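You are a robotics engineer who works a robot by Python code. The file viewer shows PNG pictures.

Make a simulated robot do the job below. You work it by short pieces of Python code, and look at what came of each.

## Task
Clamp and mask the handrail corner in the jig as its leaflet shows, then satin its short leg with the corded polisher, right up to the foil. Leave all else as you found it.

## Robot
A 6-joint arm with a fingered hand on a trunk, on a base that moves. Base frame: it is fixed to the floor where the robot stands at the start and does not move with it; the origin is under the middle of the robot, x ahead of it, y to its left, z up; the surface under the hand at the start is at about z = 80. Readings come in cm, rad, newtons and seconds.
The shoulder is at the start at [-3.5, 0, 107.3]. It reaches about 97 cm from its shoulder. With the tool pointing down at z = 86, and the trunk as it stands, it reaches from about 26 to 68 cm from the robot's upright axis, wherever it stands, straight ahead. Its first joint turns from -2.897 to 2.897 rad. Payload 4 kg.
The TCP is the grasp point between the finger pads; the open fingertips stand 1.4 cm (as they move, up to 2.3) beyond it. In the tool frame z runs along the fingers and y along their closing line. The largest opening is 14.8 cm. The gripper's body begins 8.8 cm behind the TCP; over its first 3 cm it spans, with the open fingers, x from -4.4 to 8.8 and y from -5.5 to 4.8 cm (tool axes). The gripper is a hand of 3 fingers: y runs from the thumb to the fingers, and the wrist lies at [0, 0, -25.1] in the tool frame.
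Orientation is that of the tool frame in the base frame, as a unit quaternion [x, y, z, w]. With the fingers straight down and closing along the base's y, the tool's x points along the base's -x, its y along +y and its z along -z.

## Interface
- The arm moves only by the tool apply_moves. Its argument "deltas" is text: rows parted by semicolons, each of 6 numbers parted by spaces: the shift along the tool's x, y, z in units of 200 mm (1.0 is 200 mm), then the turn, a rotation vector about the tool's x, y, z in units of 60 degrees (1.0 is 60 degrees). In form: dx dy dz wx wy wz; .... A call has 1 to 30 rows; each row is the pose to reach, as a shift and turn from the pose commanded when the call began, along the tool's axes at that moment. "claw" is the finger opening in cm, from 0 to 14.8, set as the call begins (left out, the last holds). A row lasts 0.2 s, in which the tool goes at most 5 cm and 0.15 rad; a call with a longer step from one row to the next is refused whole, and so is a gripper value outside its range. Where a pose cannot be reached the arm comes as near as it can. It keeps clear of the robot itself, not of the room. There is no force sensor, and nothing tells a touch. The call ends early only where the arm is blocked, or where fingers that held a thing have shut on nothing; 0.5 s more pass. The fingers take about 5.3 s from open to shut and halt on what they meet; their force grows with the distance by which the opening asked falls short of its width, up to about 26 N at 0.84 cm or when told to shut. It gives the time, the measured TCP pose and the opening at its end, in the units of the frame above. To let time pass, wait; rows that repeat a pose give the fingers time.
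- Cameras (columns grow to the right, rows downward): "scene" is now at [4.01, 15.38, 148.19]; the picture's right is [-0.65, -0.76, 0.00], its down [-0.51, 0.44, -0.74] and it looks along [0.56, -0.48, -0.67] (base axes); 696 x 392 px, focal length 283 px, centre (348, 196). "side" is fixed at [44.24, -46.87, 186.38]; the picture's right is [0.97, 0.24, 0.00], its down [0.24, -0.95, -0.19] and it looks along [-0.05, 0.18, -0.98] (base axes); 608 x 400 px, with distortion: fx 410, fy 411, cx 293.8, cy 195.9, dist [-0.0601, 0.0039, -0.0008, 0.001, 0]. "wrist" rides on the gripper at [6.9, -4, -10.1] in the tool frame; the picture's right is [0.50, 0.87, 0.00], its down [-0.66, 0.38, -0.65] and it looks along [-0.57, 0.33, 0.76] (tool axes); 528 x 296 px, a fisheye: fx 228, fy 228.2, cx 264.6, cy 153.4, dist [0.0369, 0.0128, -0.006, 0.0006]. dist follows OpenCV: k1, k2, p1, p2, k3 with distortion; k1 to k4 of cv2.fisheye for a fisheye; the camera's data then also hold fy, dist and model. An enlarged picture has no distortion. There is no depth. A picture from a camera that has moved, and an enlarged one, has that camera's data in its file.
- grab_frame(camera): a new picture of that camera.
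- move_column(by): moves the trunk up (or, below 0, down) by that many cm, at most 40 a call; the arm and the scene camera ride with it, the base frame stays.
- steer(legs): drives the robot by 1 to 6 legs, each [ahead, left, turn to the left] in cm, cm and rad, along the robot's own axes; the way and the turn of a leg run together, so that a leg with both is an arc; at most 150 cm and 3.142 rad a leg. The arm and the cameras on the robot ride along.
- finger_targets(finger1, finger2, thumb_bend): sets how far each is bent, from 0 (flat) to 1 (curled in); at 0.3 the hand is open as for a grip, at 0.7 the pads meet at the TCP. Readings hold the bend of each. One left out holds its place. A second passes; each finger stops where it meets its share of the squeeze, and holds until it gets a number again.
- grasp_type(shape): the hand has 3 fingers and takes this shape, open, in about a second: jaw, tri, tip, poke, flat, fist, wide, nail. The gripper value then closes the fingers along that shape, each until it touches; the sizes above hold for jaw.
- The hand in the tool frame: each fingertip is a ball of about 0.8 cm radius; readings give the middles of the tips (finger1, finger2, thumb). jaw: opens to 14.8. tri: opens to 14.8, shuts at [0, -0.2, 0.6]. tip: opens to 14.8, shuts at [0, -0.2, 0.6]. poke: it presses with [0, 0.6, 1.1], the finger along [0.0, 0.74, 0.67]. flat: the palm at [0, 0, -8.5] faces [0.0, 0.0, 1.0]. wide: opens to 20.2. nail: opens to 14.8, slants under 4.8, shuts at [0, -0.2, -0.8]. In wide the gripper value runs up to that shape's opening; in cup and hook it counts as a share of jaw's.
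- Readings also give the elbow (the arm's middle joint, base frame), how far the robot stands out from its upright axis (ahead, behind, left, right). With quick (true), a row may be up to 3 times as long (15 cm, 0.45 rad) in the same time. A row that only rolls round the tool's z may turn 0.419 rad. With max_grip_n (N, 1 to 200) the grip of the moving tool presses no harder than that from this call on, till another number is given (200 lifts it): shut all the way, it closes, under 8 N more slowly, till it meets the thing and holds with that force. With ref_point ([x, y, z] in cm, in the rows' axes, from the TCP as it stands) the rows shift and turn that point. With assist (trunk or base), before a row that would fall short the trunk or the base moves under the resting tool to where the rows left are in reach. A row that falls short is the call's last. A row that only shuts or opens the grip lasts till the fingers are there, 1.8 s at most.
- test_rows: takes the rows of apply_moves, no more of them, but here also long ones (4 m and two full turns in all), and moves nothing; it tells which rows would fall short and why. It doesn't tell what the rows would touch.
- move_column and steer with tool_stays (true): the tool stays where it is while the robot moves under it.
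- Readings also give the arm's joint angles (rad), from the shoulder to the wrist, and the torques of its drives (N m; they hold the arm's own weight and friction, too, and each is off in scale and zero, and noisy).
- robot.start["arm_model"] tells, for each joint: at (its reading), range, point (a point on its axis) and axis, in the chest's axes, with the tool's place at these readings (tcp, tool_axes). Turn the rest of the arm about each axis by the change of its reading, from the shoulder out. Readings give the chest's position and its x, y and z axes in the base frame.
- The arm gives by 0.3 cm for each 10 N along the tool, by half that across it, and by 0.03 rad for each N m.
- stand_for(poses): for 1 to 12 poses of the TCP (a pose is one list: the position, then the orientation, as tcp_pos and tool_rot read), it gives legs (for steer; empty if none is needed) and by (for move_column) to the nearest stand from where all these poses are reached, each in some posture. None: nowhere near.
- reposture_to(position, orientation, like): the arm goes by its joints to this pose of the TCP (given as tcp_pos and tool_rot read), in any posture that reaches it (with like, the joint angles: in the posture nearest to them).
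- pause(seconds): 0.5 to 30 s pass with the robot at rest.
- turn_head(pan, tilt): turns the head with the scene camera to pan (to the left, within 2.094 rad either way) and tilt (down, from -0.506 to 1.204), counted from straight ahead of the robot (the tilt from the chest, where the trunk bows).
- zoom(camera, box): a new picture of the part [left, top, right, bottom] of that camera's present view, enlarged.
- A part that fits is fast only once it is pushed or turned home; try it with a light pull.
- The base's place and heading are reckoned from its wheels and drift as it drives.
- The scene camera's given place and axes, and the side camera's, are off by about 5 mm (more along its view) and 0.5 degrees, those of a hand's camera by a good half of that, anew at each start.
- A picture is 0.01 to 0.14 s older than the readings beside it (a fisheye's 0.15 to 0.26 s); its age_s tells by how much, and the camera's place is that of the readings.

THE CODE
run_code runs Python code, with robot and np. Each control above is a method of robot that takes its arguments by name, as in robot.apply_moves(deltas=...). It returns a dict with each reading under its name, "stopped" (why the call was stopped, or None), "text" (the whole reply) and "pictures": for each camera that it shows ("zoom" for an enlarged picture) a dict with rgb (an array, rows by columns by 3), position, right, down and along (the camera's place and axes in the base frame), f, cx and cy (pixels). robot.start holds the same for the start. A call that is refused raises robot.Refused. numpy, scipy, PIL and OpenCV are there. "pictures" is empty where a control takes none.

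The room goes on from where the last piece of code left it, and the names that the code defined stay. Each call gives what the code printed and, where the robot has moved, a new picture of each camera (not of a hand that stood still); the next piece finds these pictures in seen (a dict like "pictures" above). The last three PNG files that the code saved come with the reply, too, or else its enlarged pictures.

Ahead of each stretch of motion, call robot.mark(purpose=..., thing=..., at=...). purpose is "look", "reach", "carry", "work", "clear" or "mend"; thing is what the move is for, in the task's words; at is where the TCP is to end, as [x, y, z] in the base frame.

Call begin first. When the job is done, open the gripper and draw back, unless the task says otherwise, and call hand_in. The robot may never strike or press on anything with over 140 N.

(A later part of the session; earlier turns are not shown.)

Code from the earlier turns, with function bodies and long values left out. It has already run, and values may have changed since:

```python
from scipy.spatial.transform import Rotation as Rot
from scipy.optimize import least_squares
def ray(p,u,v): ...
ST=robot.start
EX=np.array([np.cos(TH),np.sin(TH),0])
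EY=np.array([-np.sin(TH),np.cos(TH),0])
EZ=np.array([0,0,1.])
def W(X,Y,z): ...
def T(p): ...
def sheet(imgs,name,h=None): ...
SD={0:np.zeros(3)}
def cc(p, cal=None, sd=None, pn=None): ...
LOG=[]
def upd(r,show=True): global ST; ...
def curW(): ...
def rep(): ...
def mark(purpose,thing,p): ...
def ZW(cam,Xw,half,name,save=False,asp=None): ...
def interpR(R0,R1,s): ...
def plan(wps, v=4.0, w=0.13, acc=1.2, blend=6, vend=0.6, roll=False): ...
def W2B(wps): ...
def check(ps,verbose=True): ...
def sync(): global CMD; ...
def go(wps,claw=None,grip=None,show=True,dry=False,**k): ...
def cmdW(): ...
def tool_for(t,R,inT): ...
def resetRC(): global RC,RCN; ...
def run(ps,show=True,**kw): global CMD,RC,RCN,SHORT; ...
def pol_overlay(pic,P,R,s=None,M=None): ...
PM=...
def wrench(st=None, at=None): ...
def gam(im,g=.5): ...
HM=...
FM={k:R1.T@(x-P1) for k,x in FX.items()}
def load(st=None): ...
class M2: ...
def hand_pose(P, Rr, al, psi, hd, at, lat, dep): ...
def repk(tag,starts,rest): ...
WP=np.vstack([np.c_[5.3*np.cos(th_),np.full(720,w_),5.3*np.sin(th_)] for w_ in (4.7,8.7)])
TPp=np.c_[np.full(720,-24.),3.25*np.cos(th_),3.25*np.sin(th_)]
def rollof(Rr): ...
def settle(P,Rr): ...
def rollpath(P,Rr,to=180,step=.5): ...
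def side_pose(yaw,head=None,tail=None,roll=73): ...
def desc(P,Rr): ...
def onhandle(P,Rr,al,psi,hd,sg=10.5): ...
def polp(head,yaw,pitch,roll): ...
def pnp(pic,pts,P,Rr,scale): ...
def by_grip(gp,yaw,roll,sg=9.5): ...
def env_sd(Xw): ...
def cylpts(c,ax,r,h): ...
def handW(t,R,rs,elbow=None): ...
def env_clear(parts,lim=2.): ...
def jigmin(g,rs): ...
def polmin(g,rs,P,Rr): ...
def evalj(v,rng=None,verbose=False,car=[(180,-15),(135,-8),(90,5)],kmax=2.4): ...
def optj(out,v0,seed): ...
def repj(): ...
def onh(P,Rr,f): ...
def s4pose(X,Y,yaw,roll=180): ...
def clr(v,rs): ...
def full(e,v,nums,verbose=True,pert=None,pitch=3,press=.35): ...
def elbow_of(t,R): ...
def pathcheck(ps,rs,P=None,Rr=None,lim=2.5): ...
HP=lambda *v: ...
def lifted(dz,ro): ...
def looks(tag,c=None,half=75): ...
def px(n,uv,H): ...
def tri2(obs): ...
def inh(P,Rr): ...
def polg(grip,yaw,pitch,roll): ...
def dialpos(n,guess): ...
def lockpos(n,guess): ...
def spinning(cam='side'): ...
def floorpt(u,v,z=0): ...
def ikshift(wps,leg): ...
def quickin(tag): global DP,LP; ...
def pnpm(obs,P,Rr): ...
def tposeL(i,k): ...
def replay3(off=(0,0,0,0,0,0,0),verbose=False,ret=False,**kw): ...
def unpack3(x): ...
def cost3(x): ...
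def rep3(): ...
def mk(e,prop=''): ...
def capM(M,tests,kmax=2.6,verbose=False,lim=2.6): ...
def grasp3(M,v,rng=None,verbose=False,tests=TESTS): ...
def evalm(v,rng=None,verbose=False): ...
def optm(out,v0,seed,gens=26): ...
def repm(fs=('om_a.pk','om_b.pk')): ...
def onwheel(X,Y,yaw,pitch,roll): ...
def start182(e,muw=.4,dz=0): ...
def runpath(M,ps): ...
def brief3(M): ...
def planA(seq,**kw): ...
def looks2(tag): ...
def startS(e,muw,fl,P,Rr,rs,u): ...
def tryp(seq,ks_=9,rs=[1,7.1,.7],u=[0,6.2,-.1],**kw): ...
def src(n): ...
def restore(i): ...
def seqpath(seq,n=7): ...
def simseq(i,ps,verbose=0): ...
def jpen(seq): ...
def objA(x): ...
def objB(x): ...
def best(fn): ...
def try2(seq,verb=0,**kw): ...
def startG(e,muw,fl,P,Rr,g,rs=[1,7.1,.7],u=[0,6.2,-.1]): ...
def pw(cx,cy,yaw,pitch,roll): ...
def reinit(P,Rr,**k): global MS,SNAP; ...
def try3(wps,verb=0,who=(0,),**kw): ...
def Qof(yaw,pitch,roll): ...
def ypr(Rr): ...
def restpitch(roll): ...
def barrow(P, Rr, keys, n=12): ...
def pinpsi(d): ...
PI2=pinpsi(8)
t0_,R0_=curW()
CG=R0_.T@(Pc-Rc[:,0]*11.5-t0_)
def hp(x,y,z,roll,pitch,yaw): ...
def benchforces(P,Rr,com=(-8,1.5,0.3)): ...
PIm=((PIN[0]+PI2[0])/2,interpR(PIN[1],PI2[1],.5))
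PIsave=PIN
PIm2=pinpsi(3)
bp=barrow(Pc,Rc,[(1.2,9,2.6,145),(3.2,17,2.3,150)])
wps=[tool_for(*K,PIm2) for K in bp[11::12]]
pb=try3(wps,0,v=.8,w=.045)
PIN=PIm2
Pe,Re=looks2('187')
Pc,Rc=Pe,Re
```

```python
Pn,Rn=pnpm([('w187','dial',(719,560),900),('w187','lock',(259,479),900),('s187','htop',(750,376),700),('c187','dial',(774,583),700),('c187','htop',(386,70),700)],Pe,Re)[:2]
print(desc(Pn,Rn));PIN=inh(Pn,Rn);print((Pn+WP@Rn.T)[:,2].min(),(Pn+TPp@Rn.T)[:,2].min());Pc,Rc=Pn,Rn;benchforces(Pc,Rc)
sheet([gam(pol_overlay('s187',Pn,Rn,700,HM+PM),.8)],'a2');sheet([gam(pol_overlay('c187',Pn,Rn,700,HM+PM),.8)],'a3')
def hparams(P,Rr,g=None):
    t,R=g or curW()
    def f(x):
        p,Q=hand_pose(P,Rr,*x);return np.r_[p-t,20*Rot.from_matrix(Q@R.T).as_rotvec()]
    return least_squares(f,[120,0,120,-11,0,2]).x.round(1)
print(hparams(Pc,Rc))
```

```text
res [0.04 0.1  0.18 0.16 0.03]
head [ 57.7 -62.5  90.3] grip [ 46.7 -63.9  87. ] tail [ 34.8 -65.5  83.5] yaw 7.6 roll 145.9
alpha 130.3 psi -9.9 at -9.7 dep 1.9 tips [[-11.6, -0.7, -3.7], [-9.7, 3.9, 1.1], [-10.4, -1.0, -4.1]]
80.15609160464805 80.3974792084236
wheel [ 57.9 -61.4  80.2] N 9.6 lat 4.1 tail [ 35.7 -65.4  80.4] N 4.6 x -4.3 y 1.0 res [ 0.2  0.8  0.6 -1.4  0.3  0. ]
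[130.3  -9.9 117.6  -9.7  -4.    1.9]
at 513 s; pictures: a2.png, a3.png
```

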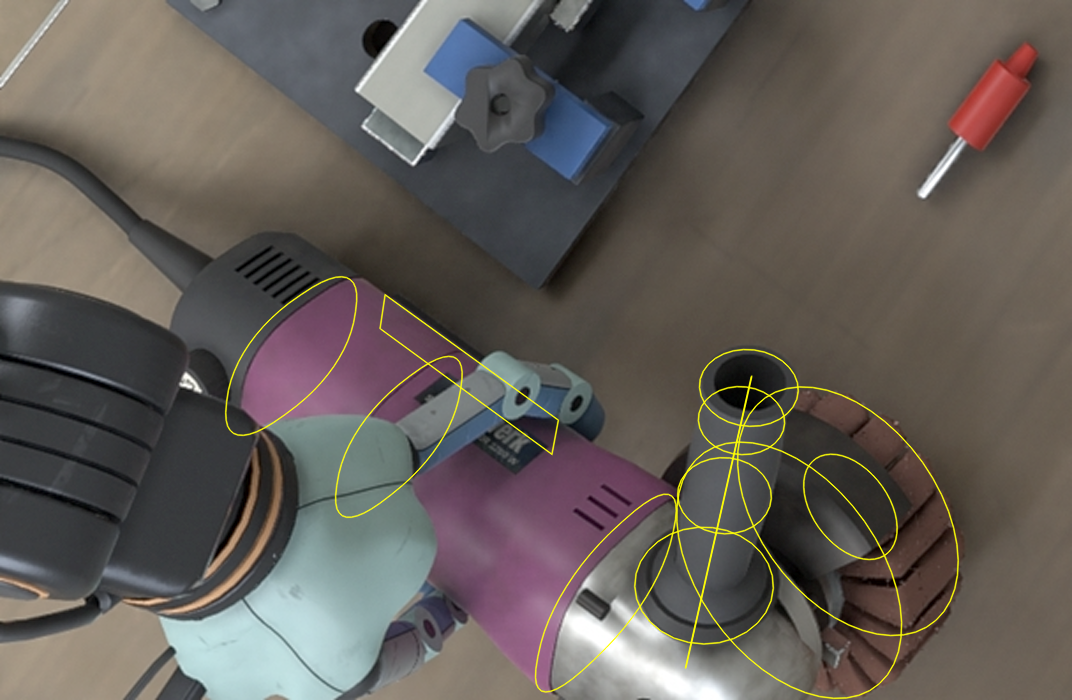

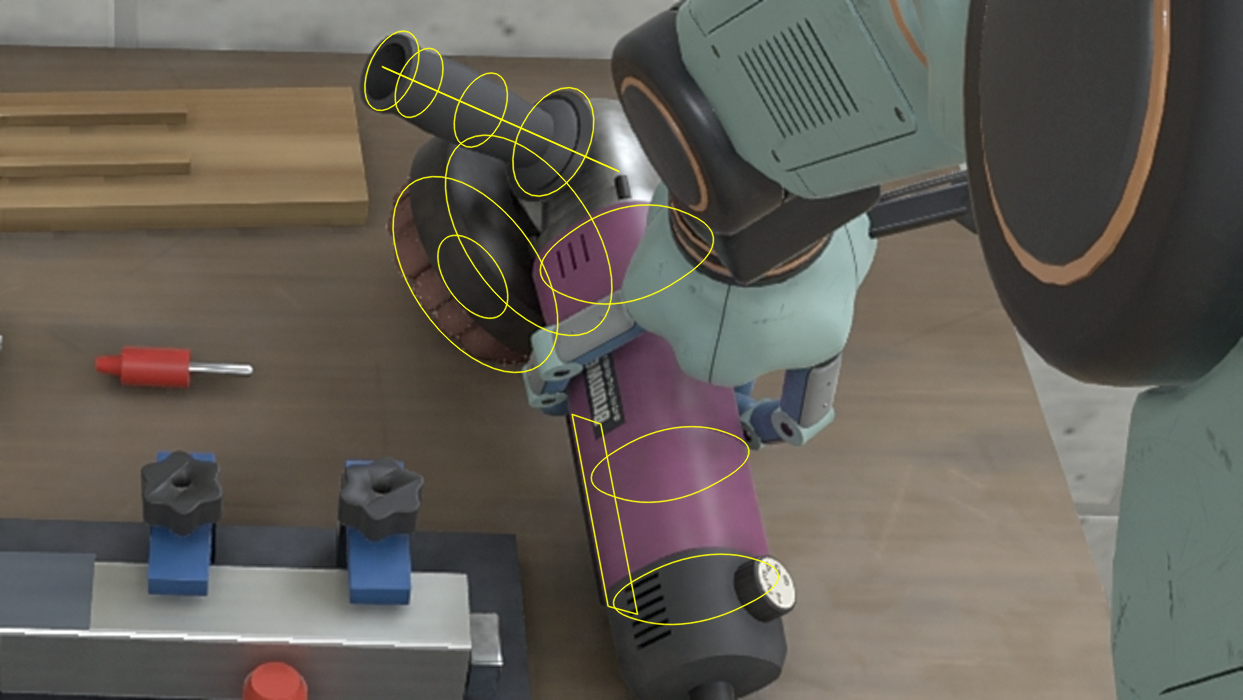

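```python
def s4g(gx,gy,yaw):
    P,Q=s4pose(60,-60,yaw);d=W(gx,gy,0)-(P-Q[:,0]*11.5);d[2]=0;return P+d,Q
DG=[(118,11,125,-11.9,-.6,-3.3),(112,10,123.5,-11.7,-.42,-1.5),(107,9,122.6,-11.6,-.42,.2),(106.5,8.5,122.6,-11.65,-.7,1.5),(107.5,7.5,122.6,-11.75,-1.02,3),(108,6,123,-11.9,-1.2,4.3)]
for gx,gy,yaw in [(49.85,-61.7,14),(49,-63.5,8),(48,-63.5,8),(48,-64.2,4),(47,-64.2,4),(47,-65,0)]:
    P,Q=s4g(gx,gy,yaw);wp=[hand_pose(P,Q,*d) for d in DG]
    print((gx,gy,yaw),desc(P,Q))
    for i in (3,5):
        t,R=wp[i];print('   wr',T(t-R[:,2]*25.1).round(1),env_clear(handW(t,R,[8.2,5.6,8.2],elbow_of(t,R)),3.0))
    for leg in (0,5,8): print('   ',leg,ikshift([wp[3],wp[5]],[leg,0,0]))
print(ST.keys())
```

```text
(49.85, -61.7, 14) head [ 60.6 -59.   89.8] grip [ 49.8 -61.7  86.6] tail [ 38.2 -64.6  83.1] yaw 14.0 roll 180.0
   wr [ 45.6 -39.9  94.6] {'f2': {'bench': 0.72}, 'body': {'knob1': 2.99, 'knob2': 2.1, 'strap2': 1.34}, 'wrist': {'knob1': 2.96}, 'fore': {'knob1': 2.46}}
   wr [ 44.8 -43.1  94.3] {'f2': {'bench': 0.22}, 'body': {'knob1': 2.01, 'knob2': 2.5, 'strap2': 1.45}, 'neck': {'knob2': 2.91, 'strap2': 2.64}, 'wrist': {'knob1': 2.02}, 'fore': {'knob1': 2.9}}
    0 (array([-22., -67., 107.]), [(np.float64(0.99), [-0.04, 1.47, 0.0, 0.21, -1.22, 1.65, -1.99]), (np.float64(0.0), [-0.0, 1.36, 0.0, 0.46, -1.22, 1.54, -1.87])])
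    5 (array([-17., -65., 107.]), [(np.float64(0.0), [-0.04, 1.18, 0.0, 0.85, -1.2, 1.55, -1.67]), (np.float64(0.0), [-0.0, 1.12, 0.0, 0.99, -1.25, 1.44, -1.59])])
    8 (array([-14., -64., 107.]), [(np.float64(0.0), [-0.04, 1.08, 0.0, 1.07, -1.21, 1.51, -1.55]), (np.float64(0.0), [-0.0, 1.04, 0.0, 1.18, -1.26, 1.41, -1.49])])
(49, -63.5, 8) head [ 59.9 -62.   89.8] grip [ 49.  -63.5  86.6] tail [ 37.1 -65.2  83.1] yaw 8.0 roll 180.0
   wr [ 47.1 -41.4  94.6] {'f2': {'bench': 0.72}, 'body': {'knob2': 2.51, 'strap2': 1.46}, 'fore': {'knob1': 2.63}}
   wr [ 45.9 -44.4  94.3] {'f2': {'bench': 0.22}, 'body': {'knob1': 2.6, 'knob2': 2.82, 'strap2': 2.14}, 'neck': {'strap2': 2.74}, 'wrist': {'knob1': 2.4}, 'fore': {'knob1': 2.33}}
    0 (array([-22., -67., 107.]), [(np.float64(1.62), [-0.02, 1.47, 0.0, 0.21, -1.19, 1.71, -1.96]), (np.float64(0.05), [0.02, 1.48, 0.0, 0.21, -1.19, 1.66, -1.96])])
    5 (array([-17., -65., 107.]), [(np.float64(0.0), [-0.01, 1.21, 0.0, 0.77, -1.15, 1.62, -1.68]), (np.float64(0.0), [0.02, 1.14, 0.0, 0.95, -1.19, 1.51, -1.6])])
    8 (array([-14., -64., 107.]), [(np.float64(0.0), [-0.02, 1.1, 0.0, 1.02, -1.15, 1.57, -1.56]), (np.float64(0.0), [0.02, 1.05, 0.0, 1.15, -1.2, 1.46, -1.49])])
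(48, -63.5, 8) head [ 58.9 -62.   89.8] grip [ 48.  -63.5  86.6] tail [ 36.1 -65.2  83.1] yaw 8.0 roll 180.0
   wr [ 46.1 -41.4  94.6] {'f2': {'bench': 0.72}, 'body': {'knob2': 1.62, 'strap2': 0.74}, 'neck': {'strap2': 2.97}, 'wrist': {'knob1': 2.71}, 'fore': {'knob1': 2.43}}
   wr [ 44.9 -44.4  94.3] {'f2': {'bench': 0.22}, 'body': {'knob1': 2.04, 'knob2': 1.95, 'strap2': 1.52}, 'neck': {'knob2': 2.34, 'strap2': 2.29}, 'wrist': {'knob1': 2.29, 'strap1': 2.96}}
    0 (array([-22., -67., 107.]), [(np.float64(0.91), [-0.02, 1.47, 0.0, 0.21, -1.19, 1.73, -1.96]), (np.float64(0.0), [0.02, 1.33, 0.0, 0.52, -1.18, 1.6, -1.81])])
    5 (array([-17., -65., 107.]), [(np.float64(0.0), [-0.02, 1.17, 0.0, 0.86, -1.15, 1.61, -1.63]), (np.float64(0.0), [0.02, 1.11, 0.0, 1.02, -1.19, 1.5, -1.56])])
    8 (array([-14., -64., 107.]), [(np.float64(0.0), [-0.02, 1.08, 0.0, 1.08, -1.15, 1.56, -1.52]), (np.float64(0.0), [0.02, 1.03, 0.0, 1.2, -1.2, 1.46, -1.46])])
(48, -64.2, 4) head [ 59.  -63.4  89.8] grip [ 48.  -64.2  86.6] tail [ 36.  -65.   83.1] yaw 4.0 roll 180.0
   wr [ 47.6 -42.   94.6] {'f2': {'bench': 0.72}, 'body': {'knob2': 2.38, 'strap2': 1.38}, 'fore': {'knob1': 2.79}}
   wr [ 46.2 -45.   94.3] {'f2': {'bench': 0.22}, 'body': {'knob1': 2.84, 'knob2': 2.68, 'strap2': 2.02}, 'neck': {'strap2': 2.59}, 'wrist': {'knob1': 2.59}, 'fore': {'knob1': 2.34}}
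    0 (array([-22., -67., 107.]), [(np.float64(1.86), [-0.01, 1.47, 0.0, 0.21, -1.17, 1.76, -1.94]), (np.float64(0.16), [0.03, 1.48, 0.0, 0.21, -1.17, 1.71, -1.94])])
    5 (array([-17., -65., 107.]), [(np.float64(0.0), [-0.0, 1.23, 0.0, 0.74, -1.12, 1.67, -1.67]), (np.float64(0.0), [0.03, 1.14, 0.0, 0.94, -1.15, 1.55, -1.58])])
    8 (array([-14., -64., 107.]), [(np.float64(0.0), [-0.0, 1.11, 0.0, 0.99, -1.11, 1.61, -1.55]), (np.float64(0.0), [0.03, 1.05, 0.0, 1.14, -1.16, 1.5, -1.48])])
(47, -64.2, 4) head [ 58.  -63.4  89.8] grip [ 47.  -64.2  86.6] tail [ 35.  -65.   83.1] yaw 4.0 roll 180.0
   wr [ 46.6 -42.   94.6] {'f2': {'bench': 0.72}, 'body': {'knob2': 1.53, 'strap2': 0.58}, 'neck': {'strap2': 2.86}, 'wrist': {'knob1': 2.94}, 'fore': {'knob1': 2.5}}
   wr [ 45.2 -45.   94.3] {'f2': {'bench': 0.22}, 'body': {'knob1': 2.25, 'knob2': 1.84, 'strap2': 1.56}, 'neck': {'knob2': 2.21, 'strap2': 2.22}, 'wrist': {'knob1': 2.5}}
    0 (array([-22., -67., 107.]), [(np.float64(1.14), [-0.01, 1.47, 0.0, 0.21, -1.16, 1.78, -1.94]), (np.float64(0.0), [0.02, 1.34, 0.0, 0.49, -1.16, 1.66, -1.8])])
    5 (array([-17., -65., 107.]), [(np.float64(0.0), [-0.01, 1.19, 0.0, 0.83, -1.11, 1.66, -1.63]), (np.float64(0.0), [0.03, 1.11, 0.0, 1.01, -1.15, 1.54, -1.55])])
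    8 (array([-14., -64., 107.]), [(np.float64(0.0), [-0.01, 1.09, 0.0, 1.06, -1.11, 1.6, -1.51]), (np.float64(0.0), [0.03, 1.03, 0.0, 1.2, -1.16, 1.49, -1.45])])
(47, -65, 0) head [ 58.  -65.   89.8] grip [ 47.  -65.   86.6] tail [ 35.  -65.   83.1] yaw 0.0 roll 180.0
   wr [ 48.2 -42.8  94.6] {'f2': {'bench': 0.72}, 'body': {'knob2': 2.38, 'strap2': 1.35}, 'fore': {'knob1': 2.92}}
   wr [ 46.6 -45.7  94.3] {'f2': {'bench': 0.22}, 'body': {'knob2': 2.65, 'strap2': 2.01}, 'neck': {'strap2': 2.48}, 'wrist': {'knob1': 2.92}, 'fore': {'knob1': 2.51}}
    0 (array([-22., -67., 107.]), [(np.float64(2.06), [0.01, 1.47, 0.0, 0.21, -1.14, 1.81, -1.92]), (np.float64(0.25), [0.04, 1.48, 0.0, 0.21, -1.15, 1.76, -1.92])])
    5 (array([-17., -65., 107.]), [(np.float64(0.0), [0.01, 1.24, 0.0, 0.72, -1.09, 1.72, -1.67]), (np.float64(0.0), [0.04, 1.15, 0.0, 0.93, -1.11, 1.59, -1.57])])
    8 (array([-14., -64., 107.]), [(np.float64(0.0), [0.01, 1.12, 0.0, 0.98, -1.07, 1.65, -1.54]), (np.float64(0.0), [0.04, 1.06, 0.0, 1.13, -1.11, 1.54, -1.47])])
dict_keys(['stopped', 'text', 'time_s', 'tcp_pos', 'tool_rot', 'gripper_width', 'shape', 'bend', 'fingertips', 'joint angles', 'joint torques', 'elbow', "joints allow a turn about the tool's z of", 'trunk travel left (down, up)', 'robot x, y, heading', 'stands out', 'chest position', 'chest axes', 'head pan, tilt'])
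at 513 s; pictures: none, as the robot has not moved
```

```python
bp=barrow(Pc,Rc,[(2.6,11.5,.5,162),(5.6,12,.3,176),(9.2,6,.1,182)])
for K in bp[5::6]: print(desc(*K))
dz=[.25,.45,.55,.6,.6,.6]
wps=[(lambda t,R:(t-EZ*dz[i],R))(*tool_for(*K,PIN)) for i,K in enumerate(bp[5::6])]
pb=plan(W2B(wps),v=1.,w=.06,acc=.3,vend=.25,blend=3);check(pb);pathcheck(pb[1::3],[1,7.6,-1],lim=2.5)
```

```text
head [ 58.6 -61.5  90.2] grip [ 47.8 -63.3  86.9] tail [ 36.  -65.3  83.3] yaw 9.5 roll 153.9
head [ 59.6 -60.7  90.1] grip [ 48.8 -62.9  86.8] tail [ 37.1 -65.2  83.3] yaw 11.5 roll 162.0
head [ 60.7 -60.4  90. ] grip [ 49.9 -62.6  86.8] tail [ 38.1 -65.1  83.3] yaw 11.7 roll 169.0
head [ 61.5 -60.5  89.8] grip [ 50.6 -62.8  86.7] tail [ 38.9 -65.3  83.2] yaw 12.0 roll 176.0
head [ 62.1 -61.8  89.8] grip [ 51.1 -63.5  86.6] tail [ 39.3 -65.4  83.2] yaw 9.0 roll 179.0
head [ 62.2 -63.3  89.8] grip [ 51.2 -64.4  86.6] tail [ 39.3 -65.7  83.2] yaw 6.0 roll 182.0
rows 16 max err 0.00 qmin [ 0.081  0.714  0.     0.997 -1.176  0.428 -2.232] qmax [ 0.268  1.001  0.     1.412 -0.547  1.068 -1.775] qend [ 0.081  1.001  0.     0.997 -1.176  1.068 -1.775]
0 [ 49.8 -67.7  86.9] wr [ 38. -62. 108.]  {}
1 [ 50.7 -67.2  87.2] wr [ 38. -59. 107.]  {}
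2 [ 52.  -66.6  87.7] wr [ 40. -54. 106.]  {'f2': {'bench': 1.98}}
3 [ 53.  -66.5  88.1] wr [ 41. -51. 104.]  {'f2': {'bench': 1.58}}
4 [ 53.2 -67.7  88.4] wr [ 42. -50. 102.]  {'f2': {'bench': 1.51}}
at 513 s; pictures: none, as the robot has not moved
```

```python
bp=barrow(Pc,Rc,[(1.8,12.5,.5,162),(4.2,13.5,.3,176),(8.2,7,.1,182)])
for K in bp[11::12]: print(desc(*K))
wps=[(lambda t,R:(t-EZ*dz[i],R))(*tool_for(*K,PIN)) for i,K in enumerate(bp[5::6])]
mark('mend','polisher',wps[-1][0])
r=go(wps,v=1.,w=.06,acc=.3,vend=.25,blend=3)
sp=spinning();print('spin',sp)
Pe,Re=looks2('188');Pc,Rc=Pe,Re;load();print(wrench());benchforces(Pe,Re)
```

```text
head [ 58.8 -60.4  90.1] grip [ 48.1 -62.8  86.8] tail [ 36.4 -65.3  83.3] yaw 12.5 roll 162.0
head [ 60.2 -59.7  89.8] grip [ 49.5 -62.3  86.7] tail [ 37.8 -65.1  83.2] yaw 13.5 roll 176.0
head [ 61.2 -62.9  89.8] grip [ 50.2 -64.3  86.6] tail [ 38.3 -65.7  83.2] yaw 7.0 roll 182.0
rows 16 max err 0.00 qmin [ 0.076  0.713  0.     1.082 -1.212  0.427 -2.232] qmax [ 0.268  0.962  0.     1.414 -0.547  1.042 -1.73 ] qend [ 0.076  0.962  0.     1.082 -1.206  1.042 -1.73 ]
t 516.9 stopped None | TCP(table) [ 52.136 -67.805  88.71 ] head 173.9 z-axis [ 0.425 -0.721 -0.547] meas-cmd [0.027 0.176 0.212] rot err [-0.008 -0.008 -0.01 ] w 0.0
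  tips [[-0.18, 2.39, -0.04], [-6.38, 3.2, -0.34], [0.03, 1.21, 0.5]] bend [0.7, 0.36, 0.3]
  q [0.077, 0.958, 0.0, 1.08, -1.194, 1.035, -1.751] tq [5.94, -27.01, -1.5, -6.17, -1.17, 2.21, 0.04] chest [-47.24, -54.2, 107.7] base [-40.89, -54.41, -0.021]
spin 0.3
head [ 61.2 -62.7  89.4] grip [ 50.2 -64.1  86.3] tail [ 38.2 -65.6  82.9] yaw 7.3 roll 181.6
vertical load -1.6 N at a 31.6 y -91.2 chi 120.3
(array([ 0.9,  5. , -2.8]), array([38., 40., -2.]))
wheel [ 58.4 -62.8  79.6] N 14.2 lat -31.1 tail [ 39.1 -65.5  79.8] N 6.7 x 32.0 y 6.2 res [ 0.   0.2  0.1 -0.2  0.1  0. ]
at 517 s; pictures: scene, wrist, side, a1.png, a2.png, a3.png
```

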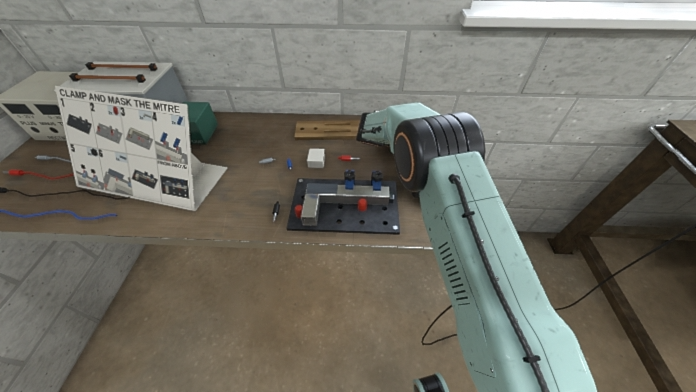

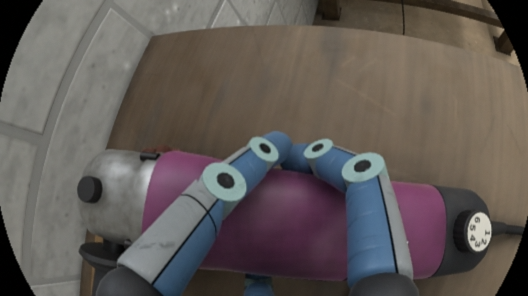

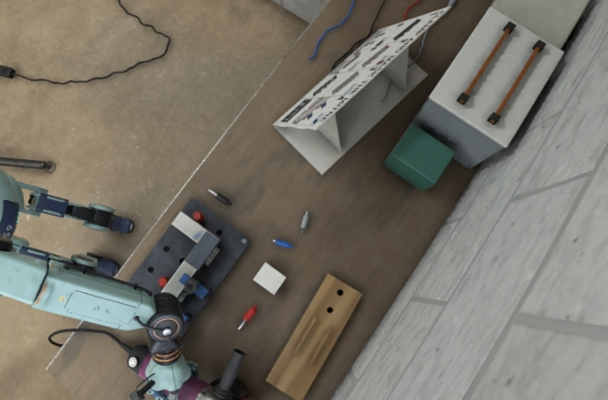

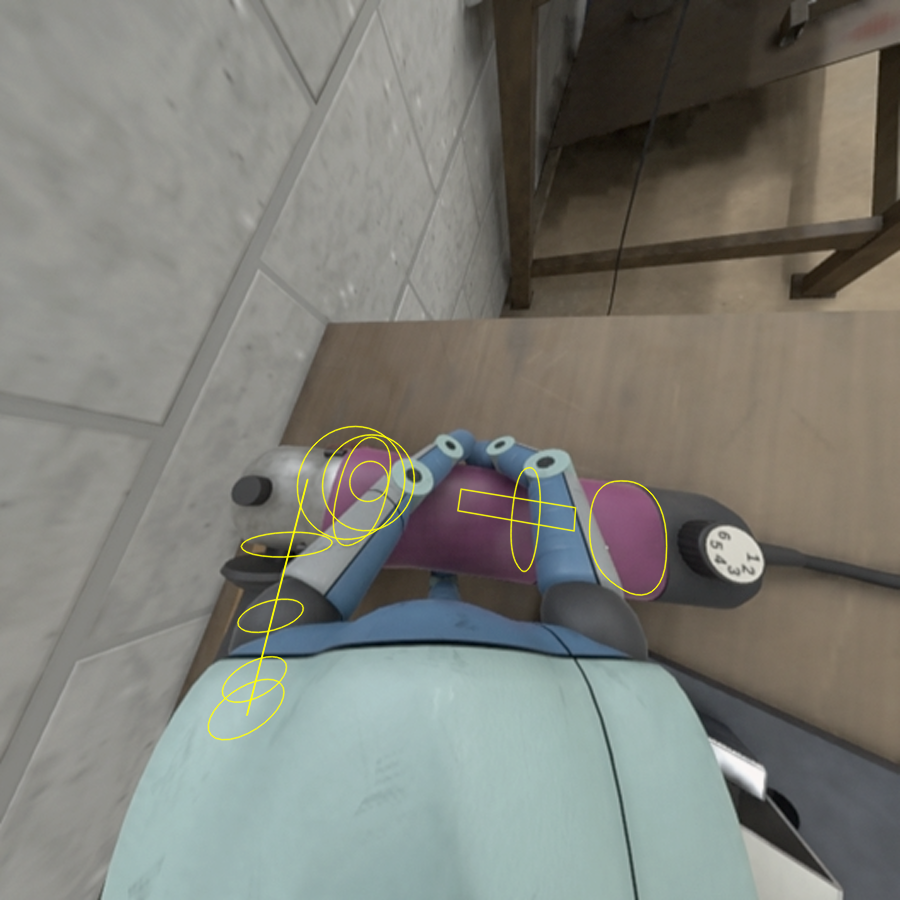

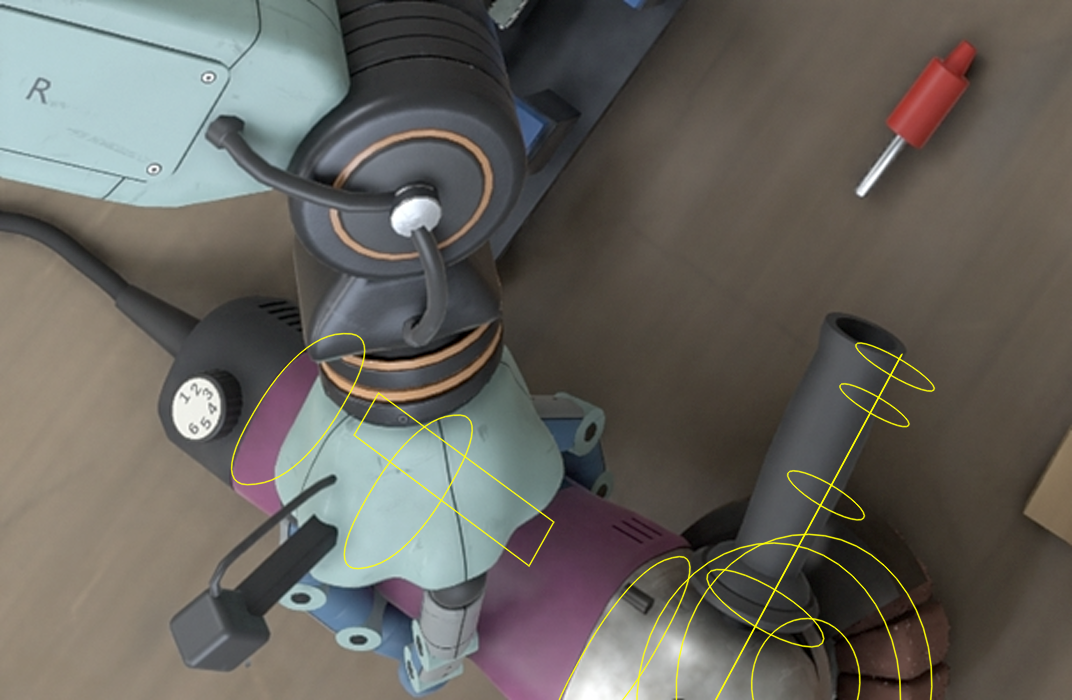

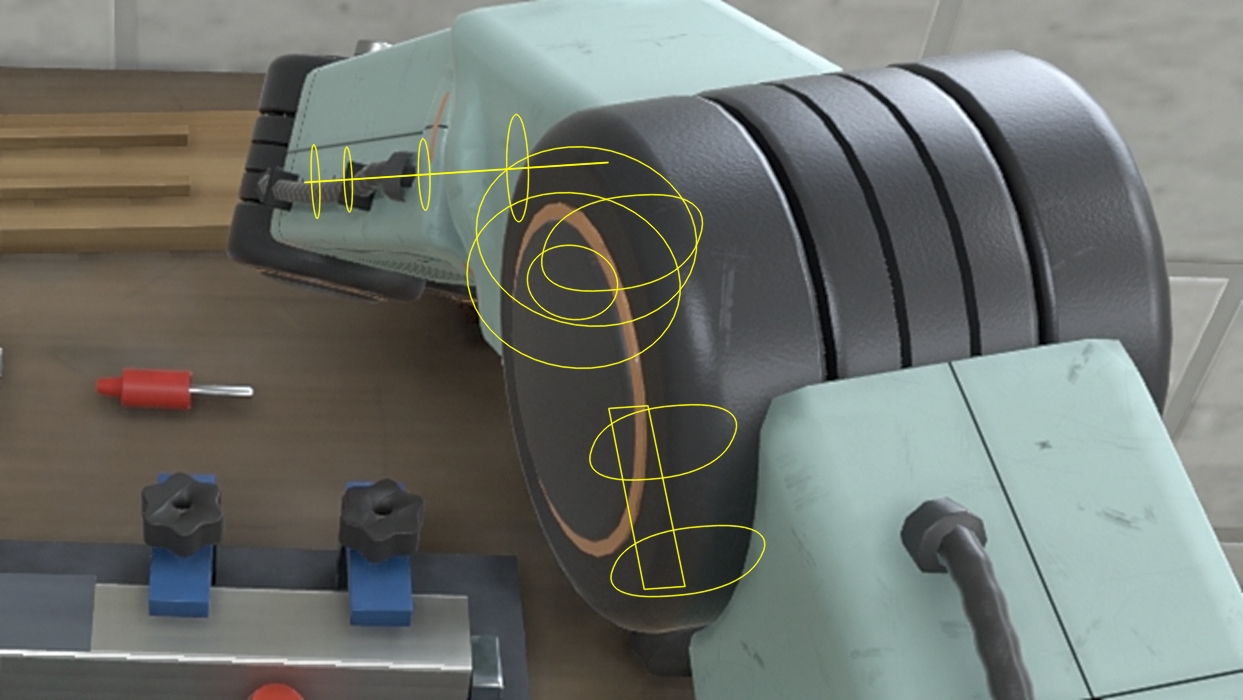

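```python
Pn,Rn=pnpm([('w188','dial',(734,555),900),('w188','lock',(246,489),900),('s188','htop',(868,335),700),('s188','dial',(199,409),700)],Pe,Re)[:2]
print(desc(Pn,Rn));PIN=inh(Pn,Rn);print((Pn+WP@Rn.T)[:,2].min(),(Pn+TPp@Rn.T)[:,2].min());Pc,Rc=Pn,Rn
sheet([gam(pol_overlay('s188',Pn,Rn,700,HM+PM),.8)],'a2');sheet([gam(pol_overlay('w188',Pn,Rn,900,HM+PM),.8)],'a3')
print(hparams(Pc,Rc));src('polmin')
```

```text
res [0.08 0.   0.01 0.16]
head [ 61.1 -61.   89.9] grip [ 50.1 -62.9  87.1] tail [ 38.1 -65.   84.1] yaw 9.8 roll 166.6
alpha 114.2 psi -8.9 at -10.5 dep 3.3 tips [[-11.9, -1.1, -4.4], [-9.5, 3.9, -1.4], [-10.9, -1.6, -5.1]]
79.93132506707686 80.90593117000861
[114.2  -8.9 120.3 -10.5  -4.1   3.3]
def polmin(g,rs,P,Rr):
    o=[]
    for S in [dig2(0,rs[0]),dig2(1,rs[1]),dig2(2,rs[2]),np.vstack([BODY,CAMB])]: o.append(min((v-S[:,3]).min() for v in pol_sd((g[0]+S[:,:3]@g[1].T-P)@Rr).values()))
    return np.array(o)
at 517 s; pictures: a2.png, a3.png
```

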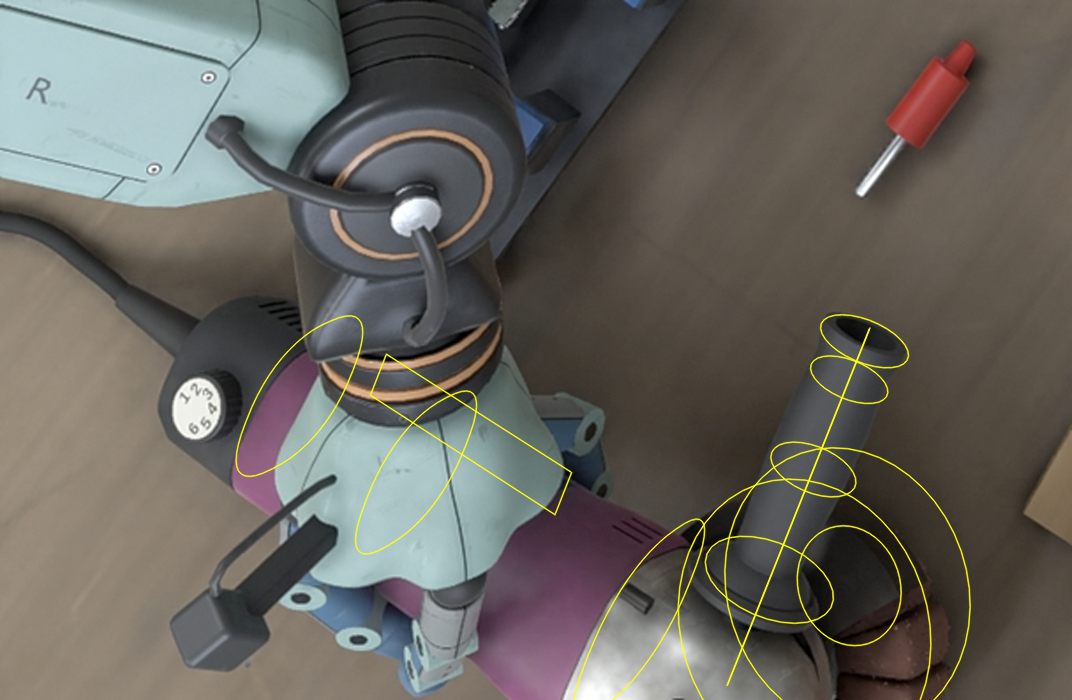

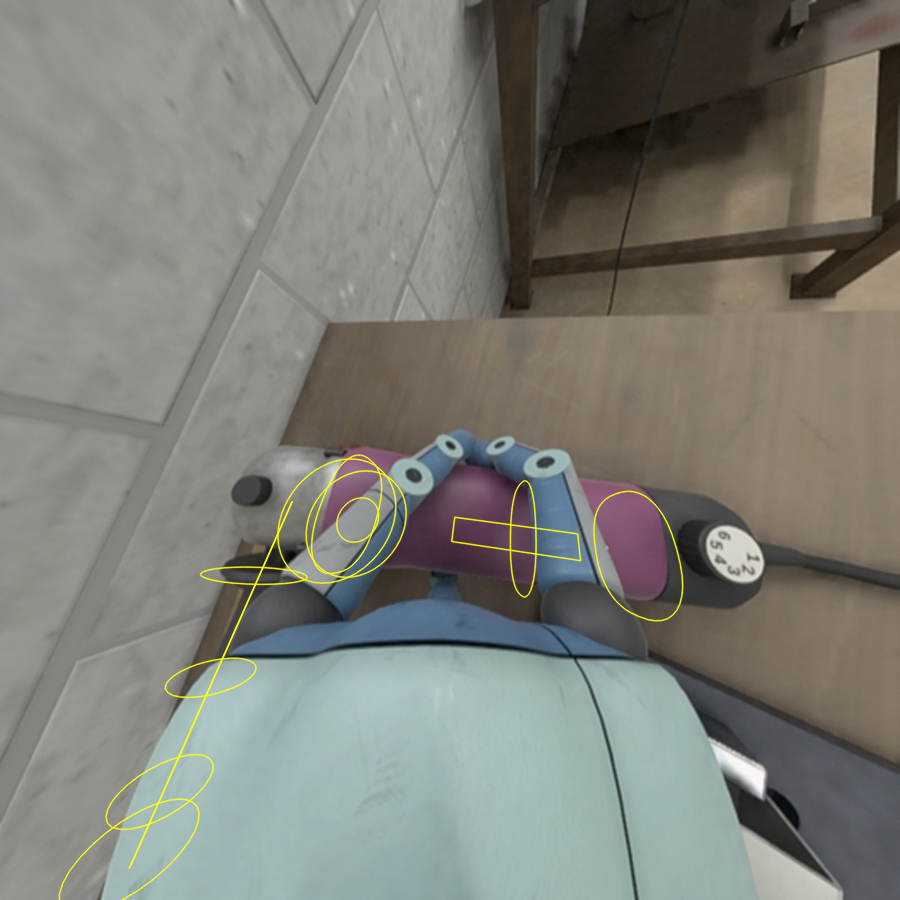

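```python
def pnpb(obs,P,Rr,tz=80.25,wb=2.):
    def un(x): return P+x[:3],Rot.from_rotvec(x[3:]/10).as_matrix()@Rr
    RY_=[(ray(cc(n),*px(n,uv,H)),FM[k] if isinstance(k,str) else np.array(k),2 if n[0]=='w' else 1) for n,k,uv,H in obs]
    def f(x):
        Pp,Q=un(x);return np.r_[np.concatenate([np.cross(Pp+Q@X-o,d)*w_ for (o,d),X,w_ in RY_]),wb*((Pp+WP@Q.T)[:,2].min()-80.05),wb*((Pp+TPp@Q.T)[:,2].min()-tz),x*.003]
    r=least_squares(f,np.zeros(6));print('res',np.linalg.norm(r.fun[:-8].reshape(-1,3),axis=1).round(2),r.fun[-8:-6].round(2));return un(r.x)
Pn,Rn=pnpb([('w188','dial',(734,555),900),('w188','lock',(246,489),900),('s188','htop',(868,335),700),('s188','dial',(199,409),700)],Pe,Re)
print(desc(Pn,Rn));PIN=inh(Pn,Rn);Pc,Rc=Pn,Rn;print(hparams(Pc,Rc))
Pf,Rf=rollpath(Pc,Rc)[-1][1:];print(desc(Pf,Rf),hparams(Pf,Rf))
g=hand_pose(Pf,Rf,109,-7,123,-11.9,-1.2,3.9);PIg=(g[1].T@(Pf-g[0]),g[1].T@Rf)
for leg in (3,4,5,7,9):
    print(leg,ikshift([hand_pose(Pf,Rf,*DG[5]),tool_for(*polp((50,-62,97),0,0,110),PIg),tool_for(*polp((34,-40.3,90.6),0,4,90),PIg),tool_for(*polp((25.5,-40.3,90.6),0,4,90),PIg)],[leg,0,0]))
print(ST['stands out'],ST['robot x, y, heading'])
```

```text
res [0.15 0.14 0.1  0.29] [0.11 0.12]
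head [ 60.8 -61.4  90. ] grip [ 49.9 -63.3  86.9] tail [ 38.1 -65.3  83.4] yaw 9.7 roll 171.3
alpha 119.2 psi -7.9 at -10.0 dep 3.0 tips [[-11.6, -0.8, -4.1], [-9.4, 3.9, -0.7], [-10.6, -1.3, -4.8]]
[119.2  -7.9 118.7 -10.   -4.    3. ]
head [ 60.5 -60.   89.8] grip [ 49.7 -62.3  86.6] tail [ 38.  -64.9  83.1] yaw 12.2 roll 180.2 [127.3  -5.8 119.9 -10.1  -4.9   3.7]
3 (array([-19., -66., 107.]), [(np.float64(0.0), [0.01, 1.2, 0.0, 0.81, -1.22, 1.5, -1.68]), (np.float64(0.0), [0.3, 0.45, 0.0, 1.6, 0.04, 0.81, -2.54]), (np.float64(0.0), [-0.08, 0.34, 0.0, 2.06, 0.62, 0.46, -2.66]), (np.float64(0.0), [-0.18, 0.22, 0.0, 2.31, 0.78, 0.33, -2.75])])
4 (array([-18., -66., 107.]), [(np.float64(0.0), [0.01, 1.16, 0.0, 0.89, -1.23, 1.48, -1.64]), (np.float64(0.0), [0.3, 0.43, 0.0, 1.64, 0.04, 0.79, -2.55]), (np.float64(0.0), [-0.08, 0.32, 0.0, 2.09, 0.64, 0.45, -2.68]), (np.float64(0.0), [-0.18, 0.2, 0.0, 2.34, 0.81, 0.31, -2.78])])
5 (array([-17., -65., 107.]), [(np.float64(0.0), [0.01, 1.13, 0.0, 0.97, -1.23, 1.47, -1.6]), (np.float64(0.0), [0.31, 0.4, 0.0, 1.68, 0.04, 0.77, -2.56]), (np.float64(0.0), [-0.08, 0.31, 0.0, 2.12, 0.66, 0.43, -2.7]), (np.float64(0.0), [-0.19, 0.18, 0.0, 2.37, 0.85, 0.3, -2.81])])
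7 (array([-15., -65., 107.]), [(np.float64(0.0), [0.01, 1.07, 0.0, 1.1, -1.24, 1.44, -1.53]), (np.float64(0.0), [0.32, 0.36, 0.0, 1.76, 0.05, 0.74, -2.57]), (np.float64(0.0), [-0.09, 0.27, 0.0, 2.19, 0.71, 0.41, -2.75]), (np.float64(0.0), [-0.2, 0.15, 0.0, 2.43, 0.92, 0.28, -2.87])])
9 (array([-13., -64., 107.]), [(np.float64(0.0), [0.01, 1.02, 0.0, 1.22, -1.25, 1.42, -1.46]), (np.float64(0.0), [0.34, 0.32, 0.0, 1.83, 0.06, 0.71, -2.59]), (np.float64(0.0), [-0.09, 0.24, 0.0, 2.26, 0.76, 0.38, -2.8]), (np.float64(0.0), [-0.21, 0.12, 0.0, 2.49, 1.0, 0.25, -2.95])])
[69.6, 30.2, 35.3, 26.8] [-40.89, -54.41, -0.021]
at 517 s; pictures: none, as the robot has not moved
```

```python
mark('reach','polisher',curW()[0])
before=curW()
r=robot.steer(legs=[[4,0,0]],tool_stays=True);print(r['stopped'])
SD[5]=SD[4].copy();STAND=5;upd(r,False);sync();resetRC();rep()
print(T(curW()[0]-before[0]),wrench())
Pe,Re=looks2('189')
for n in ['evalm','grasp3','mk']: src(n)
```

```text
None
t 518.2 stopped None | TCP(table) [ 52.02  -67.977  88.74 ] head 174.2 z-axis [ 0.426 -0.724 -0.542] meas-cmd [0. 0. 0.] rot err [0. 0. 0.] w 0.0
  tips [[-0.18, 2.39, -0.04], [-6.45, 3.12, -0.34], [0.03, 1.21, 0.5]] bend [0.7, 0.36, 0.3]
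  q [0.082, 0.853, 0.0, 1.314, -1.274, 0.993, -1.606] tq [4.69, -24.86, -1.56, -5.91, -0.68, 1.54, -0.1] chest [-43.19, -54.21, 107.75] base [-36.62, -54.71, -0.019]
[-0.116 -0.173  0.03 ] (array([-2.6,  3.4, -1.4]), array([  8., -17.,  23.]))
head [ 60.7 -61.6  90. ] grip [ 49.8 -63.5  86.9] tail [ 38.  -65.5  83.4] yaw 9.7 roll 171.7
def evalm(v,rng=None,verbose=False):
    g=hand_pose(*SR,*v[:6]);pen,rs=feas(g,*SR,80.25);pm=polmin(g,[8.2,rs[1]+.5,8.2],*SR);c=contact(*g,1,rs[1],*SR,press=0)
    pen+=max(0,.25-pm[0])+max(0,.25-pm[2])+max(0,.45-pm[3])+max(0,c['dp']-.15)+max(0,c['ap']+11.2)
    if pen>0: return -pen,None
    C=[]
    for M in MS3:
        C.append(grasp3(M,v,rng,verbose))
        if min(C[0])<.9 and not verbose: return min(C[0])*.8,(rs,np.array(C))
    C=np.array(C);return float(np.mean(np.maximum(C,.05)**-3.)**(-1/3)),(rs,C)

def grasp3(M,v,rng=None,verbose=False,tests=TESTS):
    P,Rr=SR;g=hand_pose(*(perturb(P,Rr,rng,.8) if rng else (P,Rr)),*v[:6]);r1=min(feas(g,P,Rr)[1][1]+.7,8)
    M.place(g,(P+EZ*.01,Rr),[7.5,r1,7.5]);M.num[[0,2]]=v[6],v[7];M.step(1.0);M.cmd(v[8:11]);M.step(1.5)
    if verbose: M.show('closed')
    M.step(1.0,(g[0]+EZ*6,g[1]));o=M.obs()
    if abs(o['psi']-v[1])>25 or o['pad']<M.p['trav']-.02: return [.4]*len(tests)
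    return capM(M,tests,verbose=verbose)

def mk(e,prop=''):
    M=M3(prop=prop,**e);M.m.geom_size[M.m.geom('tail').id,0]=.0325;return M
at 518 s; pictures: scene, wrist, side, a1.png, a2.png, a3.png
```

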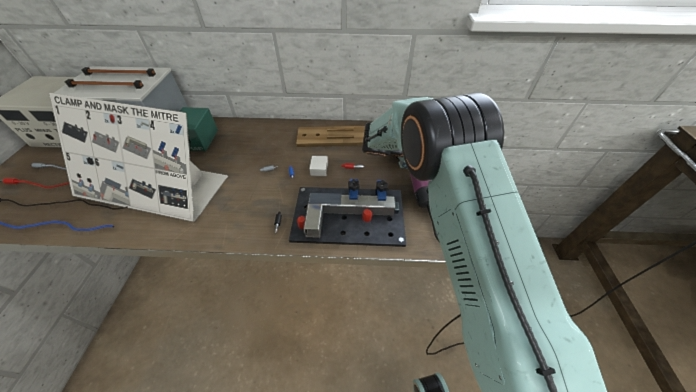

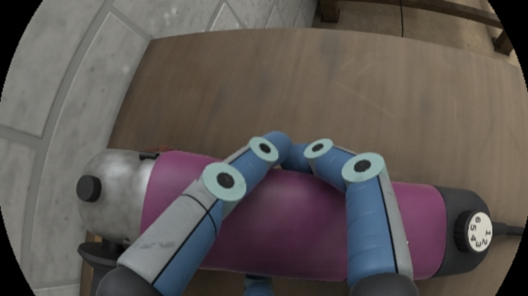

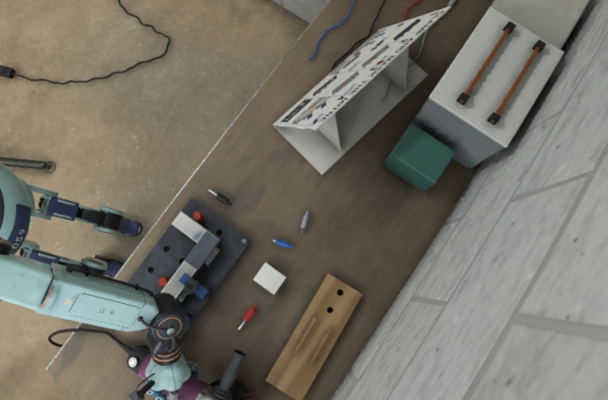

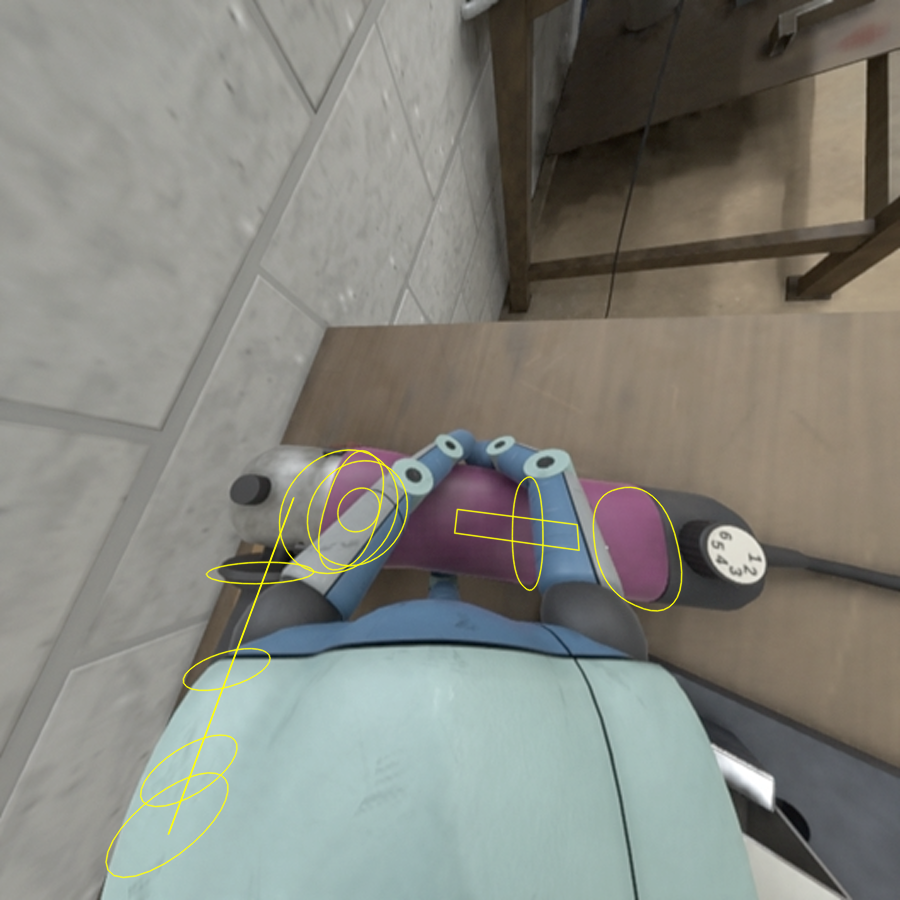

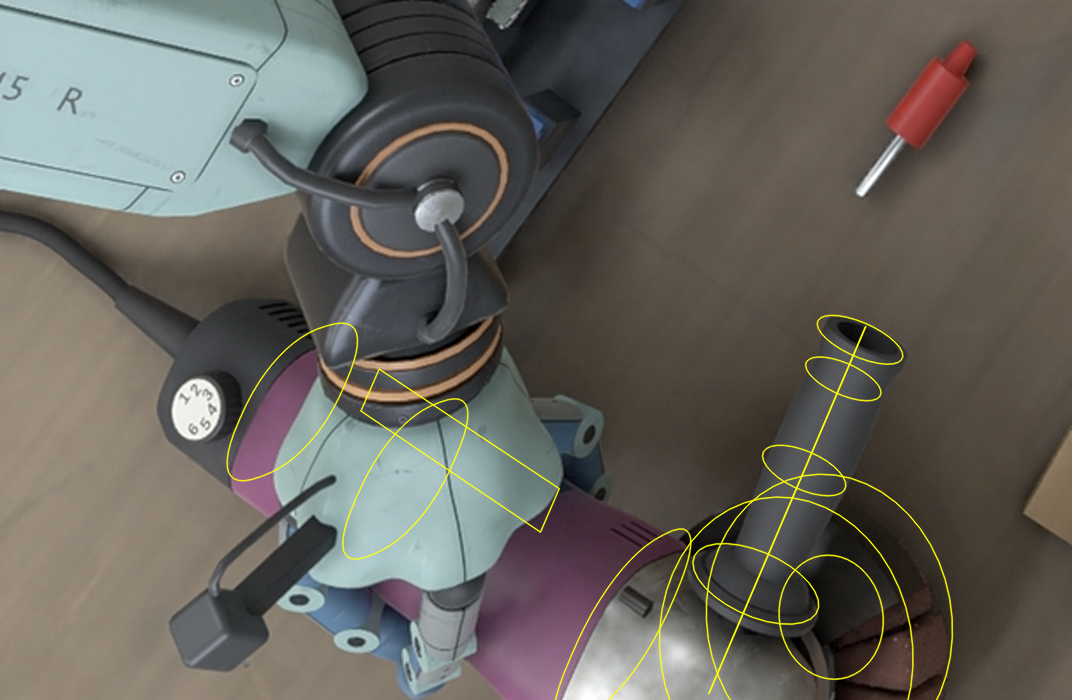

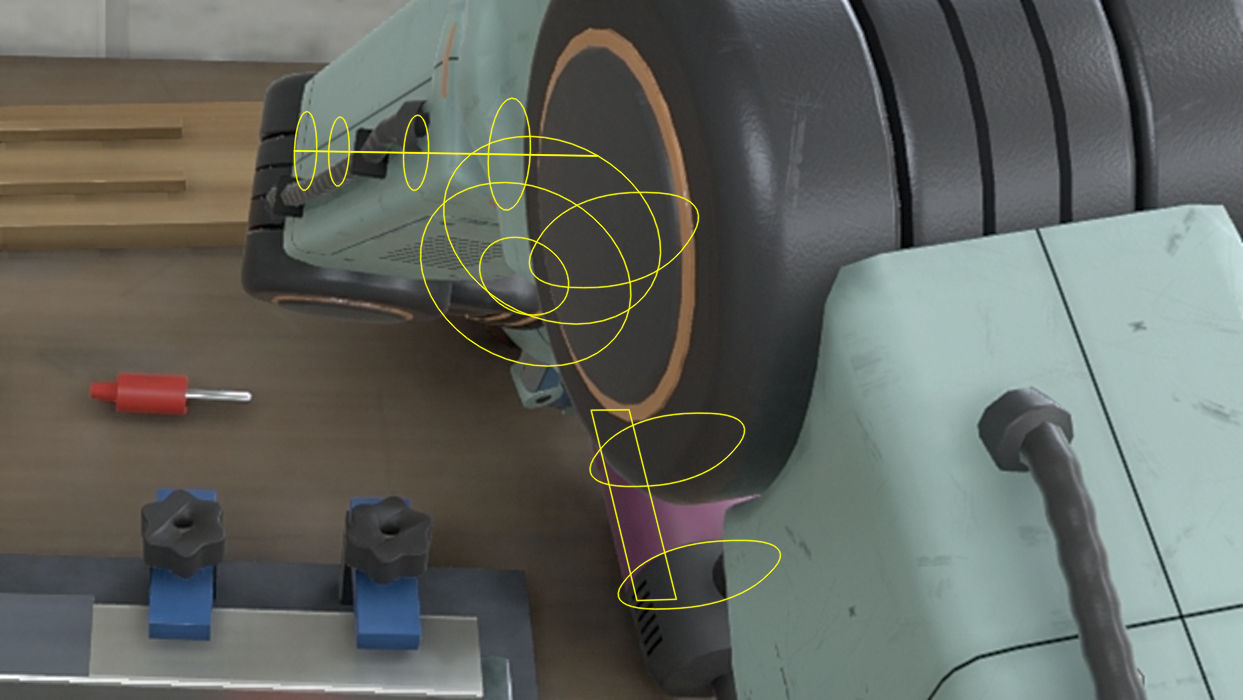

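```python
Pc,Rc=Pe,Re
Pf,Rf=rollpath(Pc,Rc)[-1][1:];h0=hparams(Pf,Rf);print(desc(Pf,Rf),h0)
h1=np.array(DG[5])
for f in np.linspace(0,1,11):
    h=h0*(1-f)+h1*f;g=hand_pose(Pf,Rf,*h)
    print(round(f,1),h.round(1),[polmin(g,[4.4,r2,4.4],Pf,Rf).round(2).tolist() for r2 in (7.6,)],'f2',[(r2,round(polmin(g,[4.4,r2,4.4],Pf,Rf)[1],2),env_clear(handW(*g,[4.4,r2,4.4]),9)['f2']['bench']) for r2 in (7.6,6.6,5.6)])
print(len(LOG),LOG[-1].keys() if isinstance(LOG[-1],dict) else type(LOG[-1]))
```

```text
head [ 60.4 -60.3  89.8] grip [ 49.6 -62.6  86.6] tail [ 37.9 -65.1  83.1] yaw 12.1 roll 180.0 [126.8  -5.9 119.9 -10.1  -4.8   3.6]
0.0 [126.8  -5.9 119.9 -10.1  -4.8   3.6] [[3.64, -1.85, 3.1, 2.08]] f2 [(7.6, np.float64(-1.85), 1.74), (6.6, np.float64(-2.0), 2.53), (5.6, np.float64(-2.32), 3.35)]
0.1 [124.9  -4.7 120.2 -10.3  -4.4   3.7] [[3.25, -1.51, 2.82, 1.92]] f2 [(7.6, np.float64(-1.51), 1.41), (6.6, np.float64(-1.64), 2.22), (5.6, np.float64(-1.94), 3.05)]
0.2 [123.   -3.5 120.5 -10.5  -4.1   3.7] [[2.87, -1.19, 2.54, 1.76]] f2 [(7.6, np.float64(-1.19), 1.08), (6.6, np.float64(-1.27), 1.9), (5.6, np.float64(-1.57), 2.75)]
0.3 [121.2  -2.3 120.8 -10.6  -3.7   3.8] [[2.48, -0.87, 2.26, 1.63]] f2 [(7.6, np.float64(-0.87), 0.74), (6.6, np.float64(-0.91), 1.58), (5.6, np.float64(-1.19), 2.44)]
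0.4 [119.3  -1.1 121.1 -10.8  -3.4   3.9] [[2.1, -0.86, 1.98, 1.51]] f2 [(7.6, np.float64(-0.86), 0.4), (6.6, np.float64(-0.96), 1.25), (5.6, np.float64(-0.97), 2.13)]
0.5 [117.4   0.  121.4 -11.   -3.    4. ] [[1.71, -0.6, 1.7, 1.41]] f2 [(7.6, np.float64(-0.6), 0.06), (6.6, np.float64(-0.89), 0.93), (5.6, np.float64(-1.14), 1.81)]
0.6 [115.5   1.2 121.8 -11.2  -2.6   4. ] [[1.33, -0.32, 1.43, 1.29]] f2 [(7.6, np.float64(-0.32), -0.28), (6.6, np.float64(-0.66), 0.6), (5.6, np.float64(-0.98), 1.5)]
0.7 [113.6   2.4 122.1 -11.4  -2.3   4.1] [[0.95, -0.06, 1.15, 1.18]] f2 [(7.6, np.float64(-0.06), -0.62), (6.6, np.float64(-0.33), 0.27), (5.6, np.float64(-0.66), 1.18)]
0.8 [111.8   3.6 122.4 -11.5  -1.9   4.2] [[0.56, 0.2, 0.88, 1.09]] f2 [(7.6, np.float64(0.2), -0.96), (6.6, np.float64(-0.0), -0.06), (5.6, np.float64(-0.35), 0.86)]
0.9 [109.9   4.8 122.7 -11.7  -1.6   4.2] [[0.18, 0.48, 0.61, 1.01]] f2 [(7.6, np.float64(0.48), -1.29), (6.6, np.float64(0.33), -0.38), (5.6, np.float64(0.04), 0.54)]
1.0 [108.    6.  123.  -11.9  -1.2   4.3] [[-0.2, 0.76, 0.3, 0.87]] f2 [(7.6, np.float64(0.76), -1.62), (6.6, np.float64(0.67), -0.71), (5.6, np.float64(0.4), 0.22)]
251 dict_keys(['stopped', 'text', 'time_s', 'tcp_pos', 'tool_rot', 'gripper_width', 'shape', 'bend', 'fingertips', 'joint angles', 'joint torques', 'elbow', 'trunk travel left (down, up)', 'robot x, y, heading', 'stands out', 'chest position', 'chest axes', 'head pan, tilt'])
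at 518 s; pictures: none, as the robot has not moved
```

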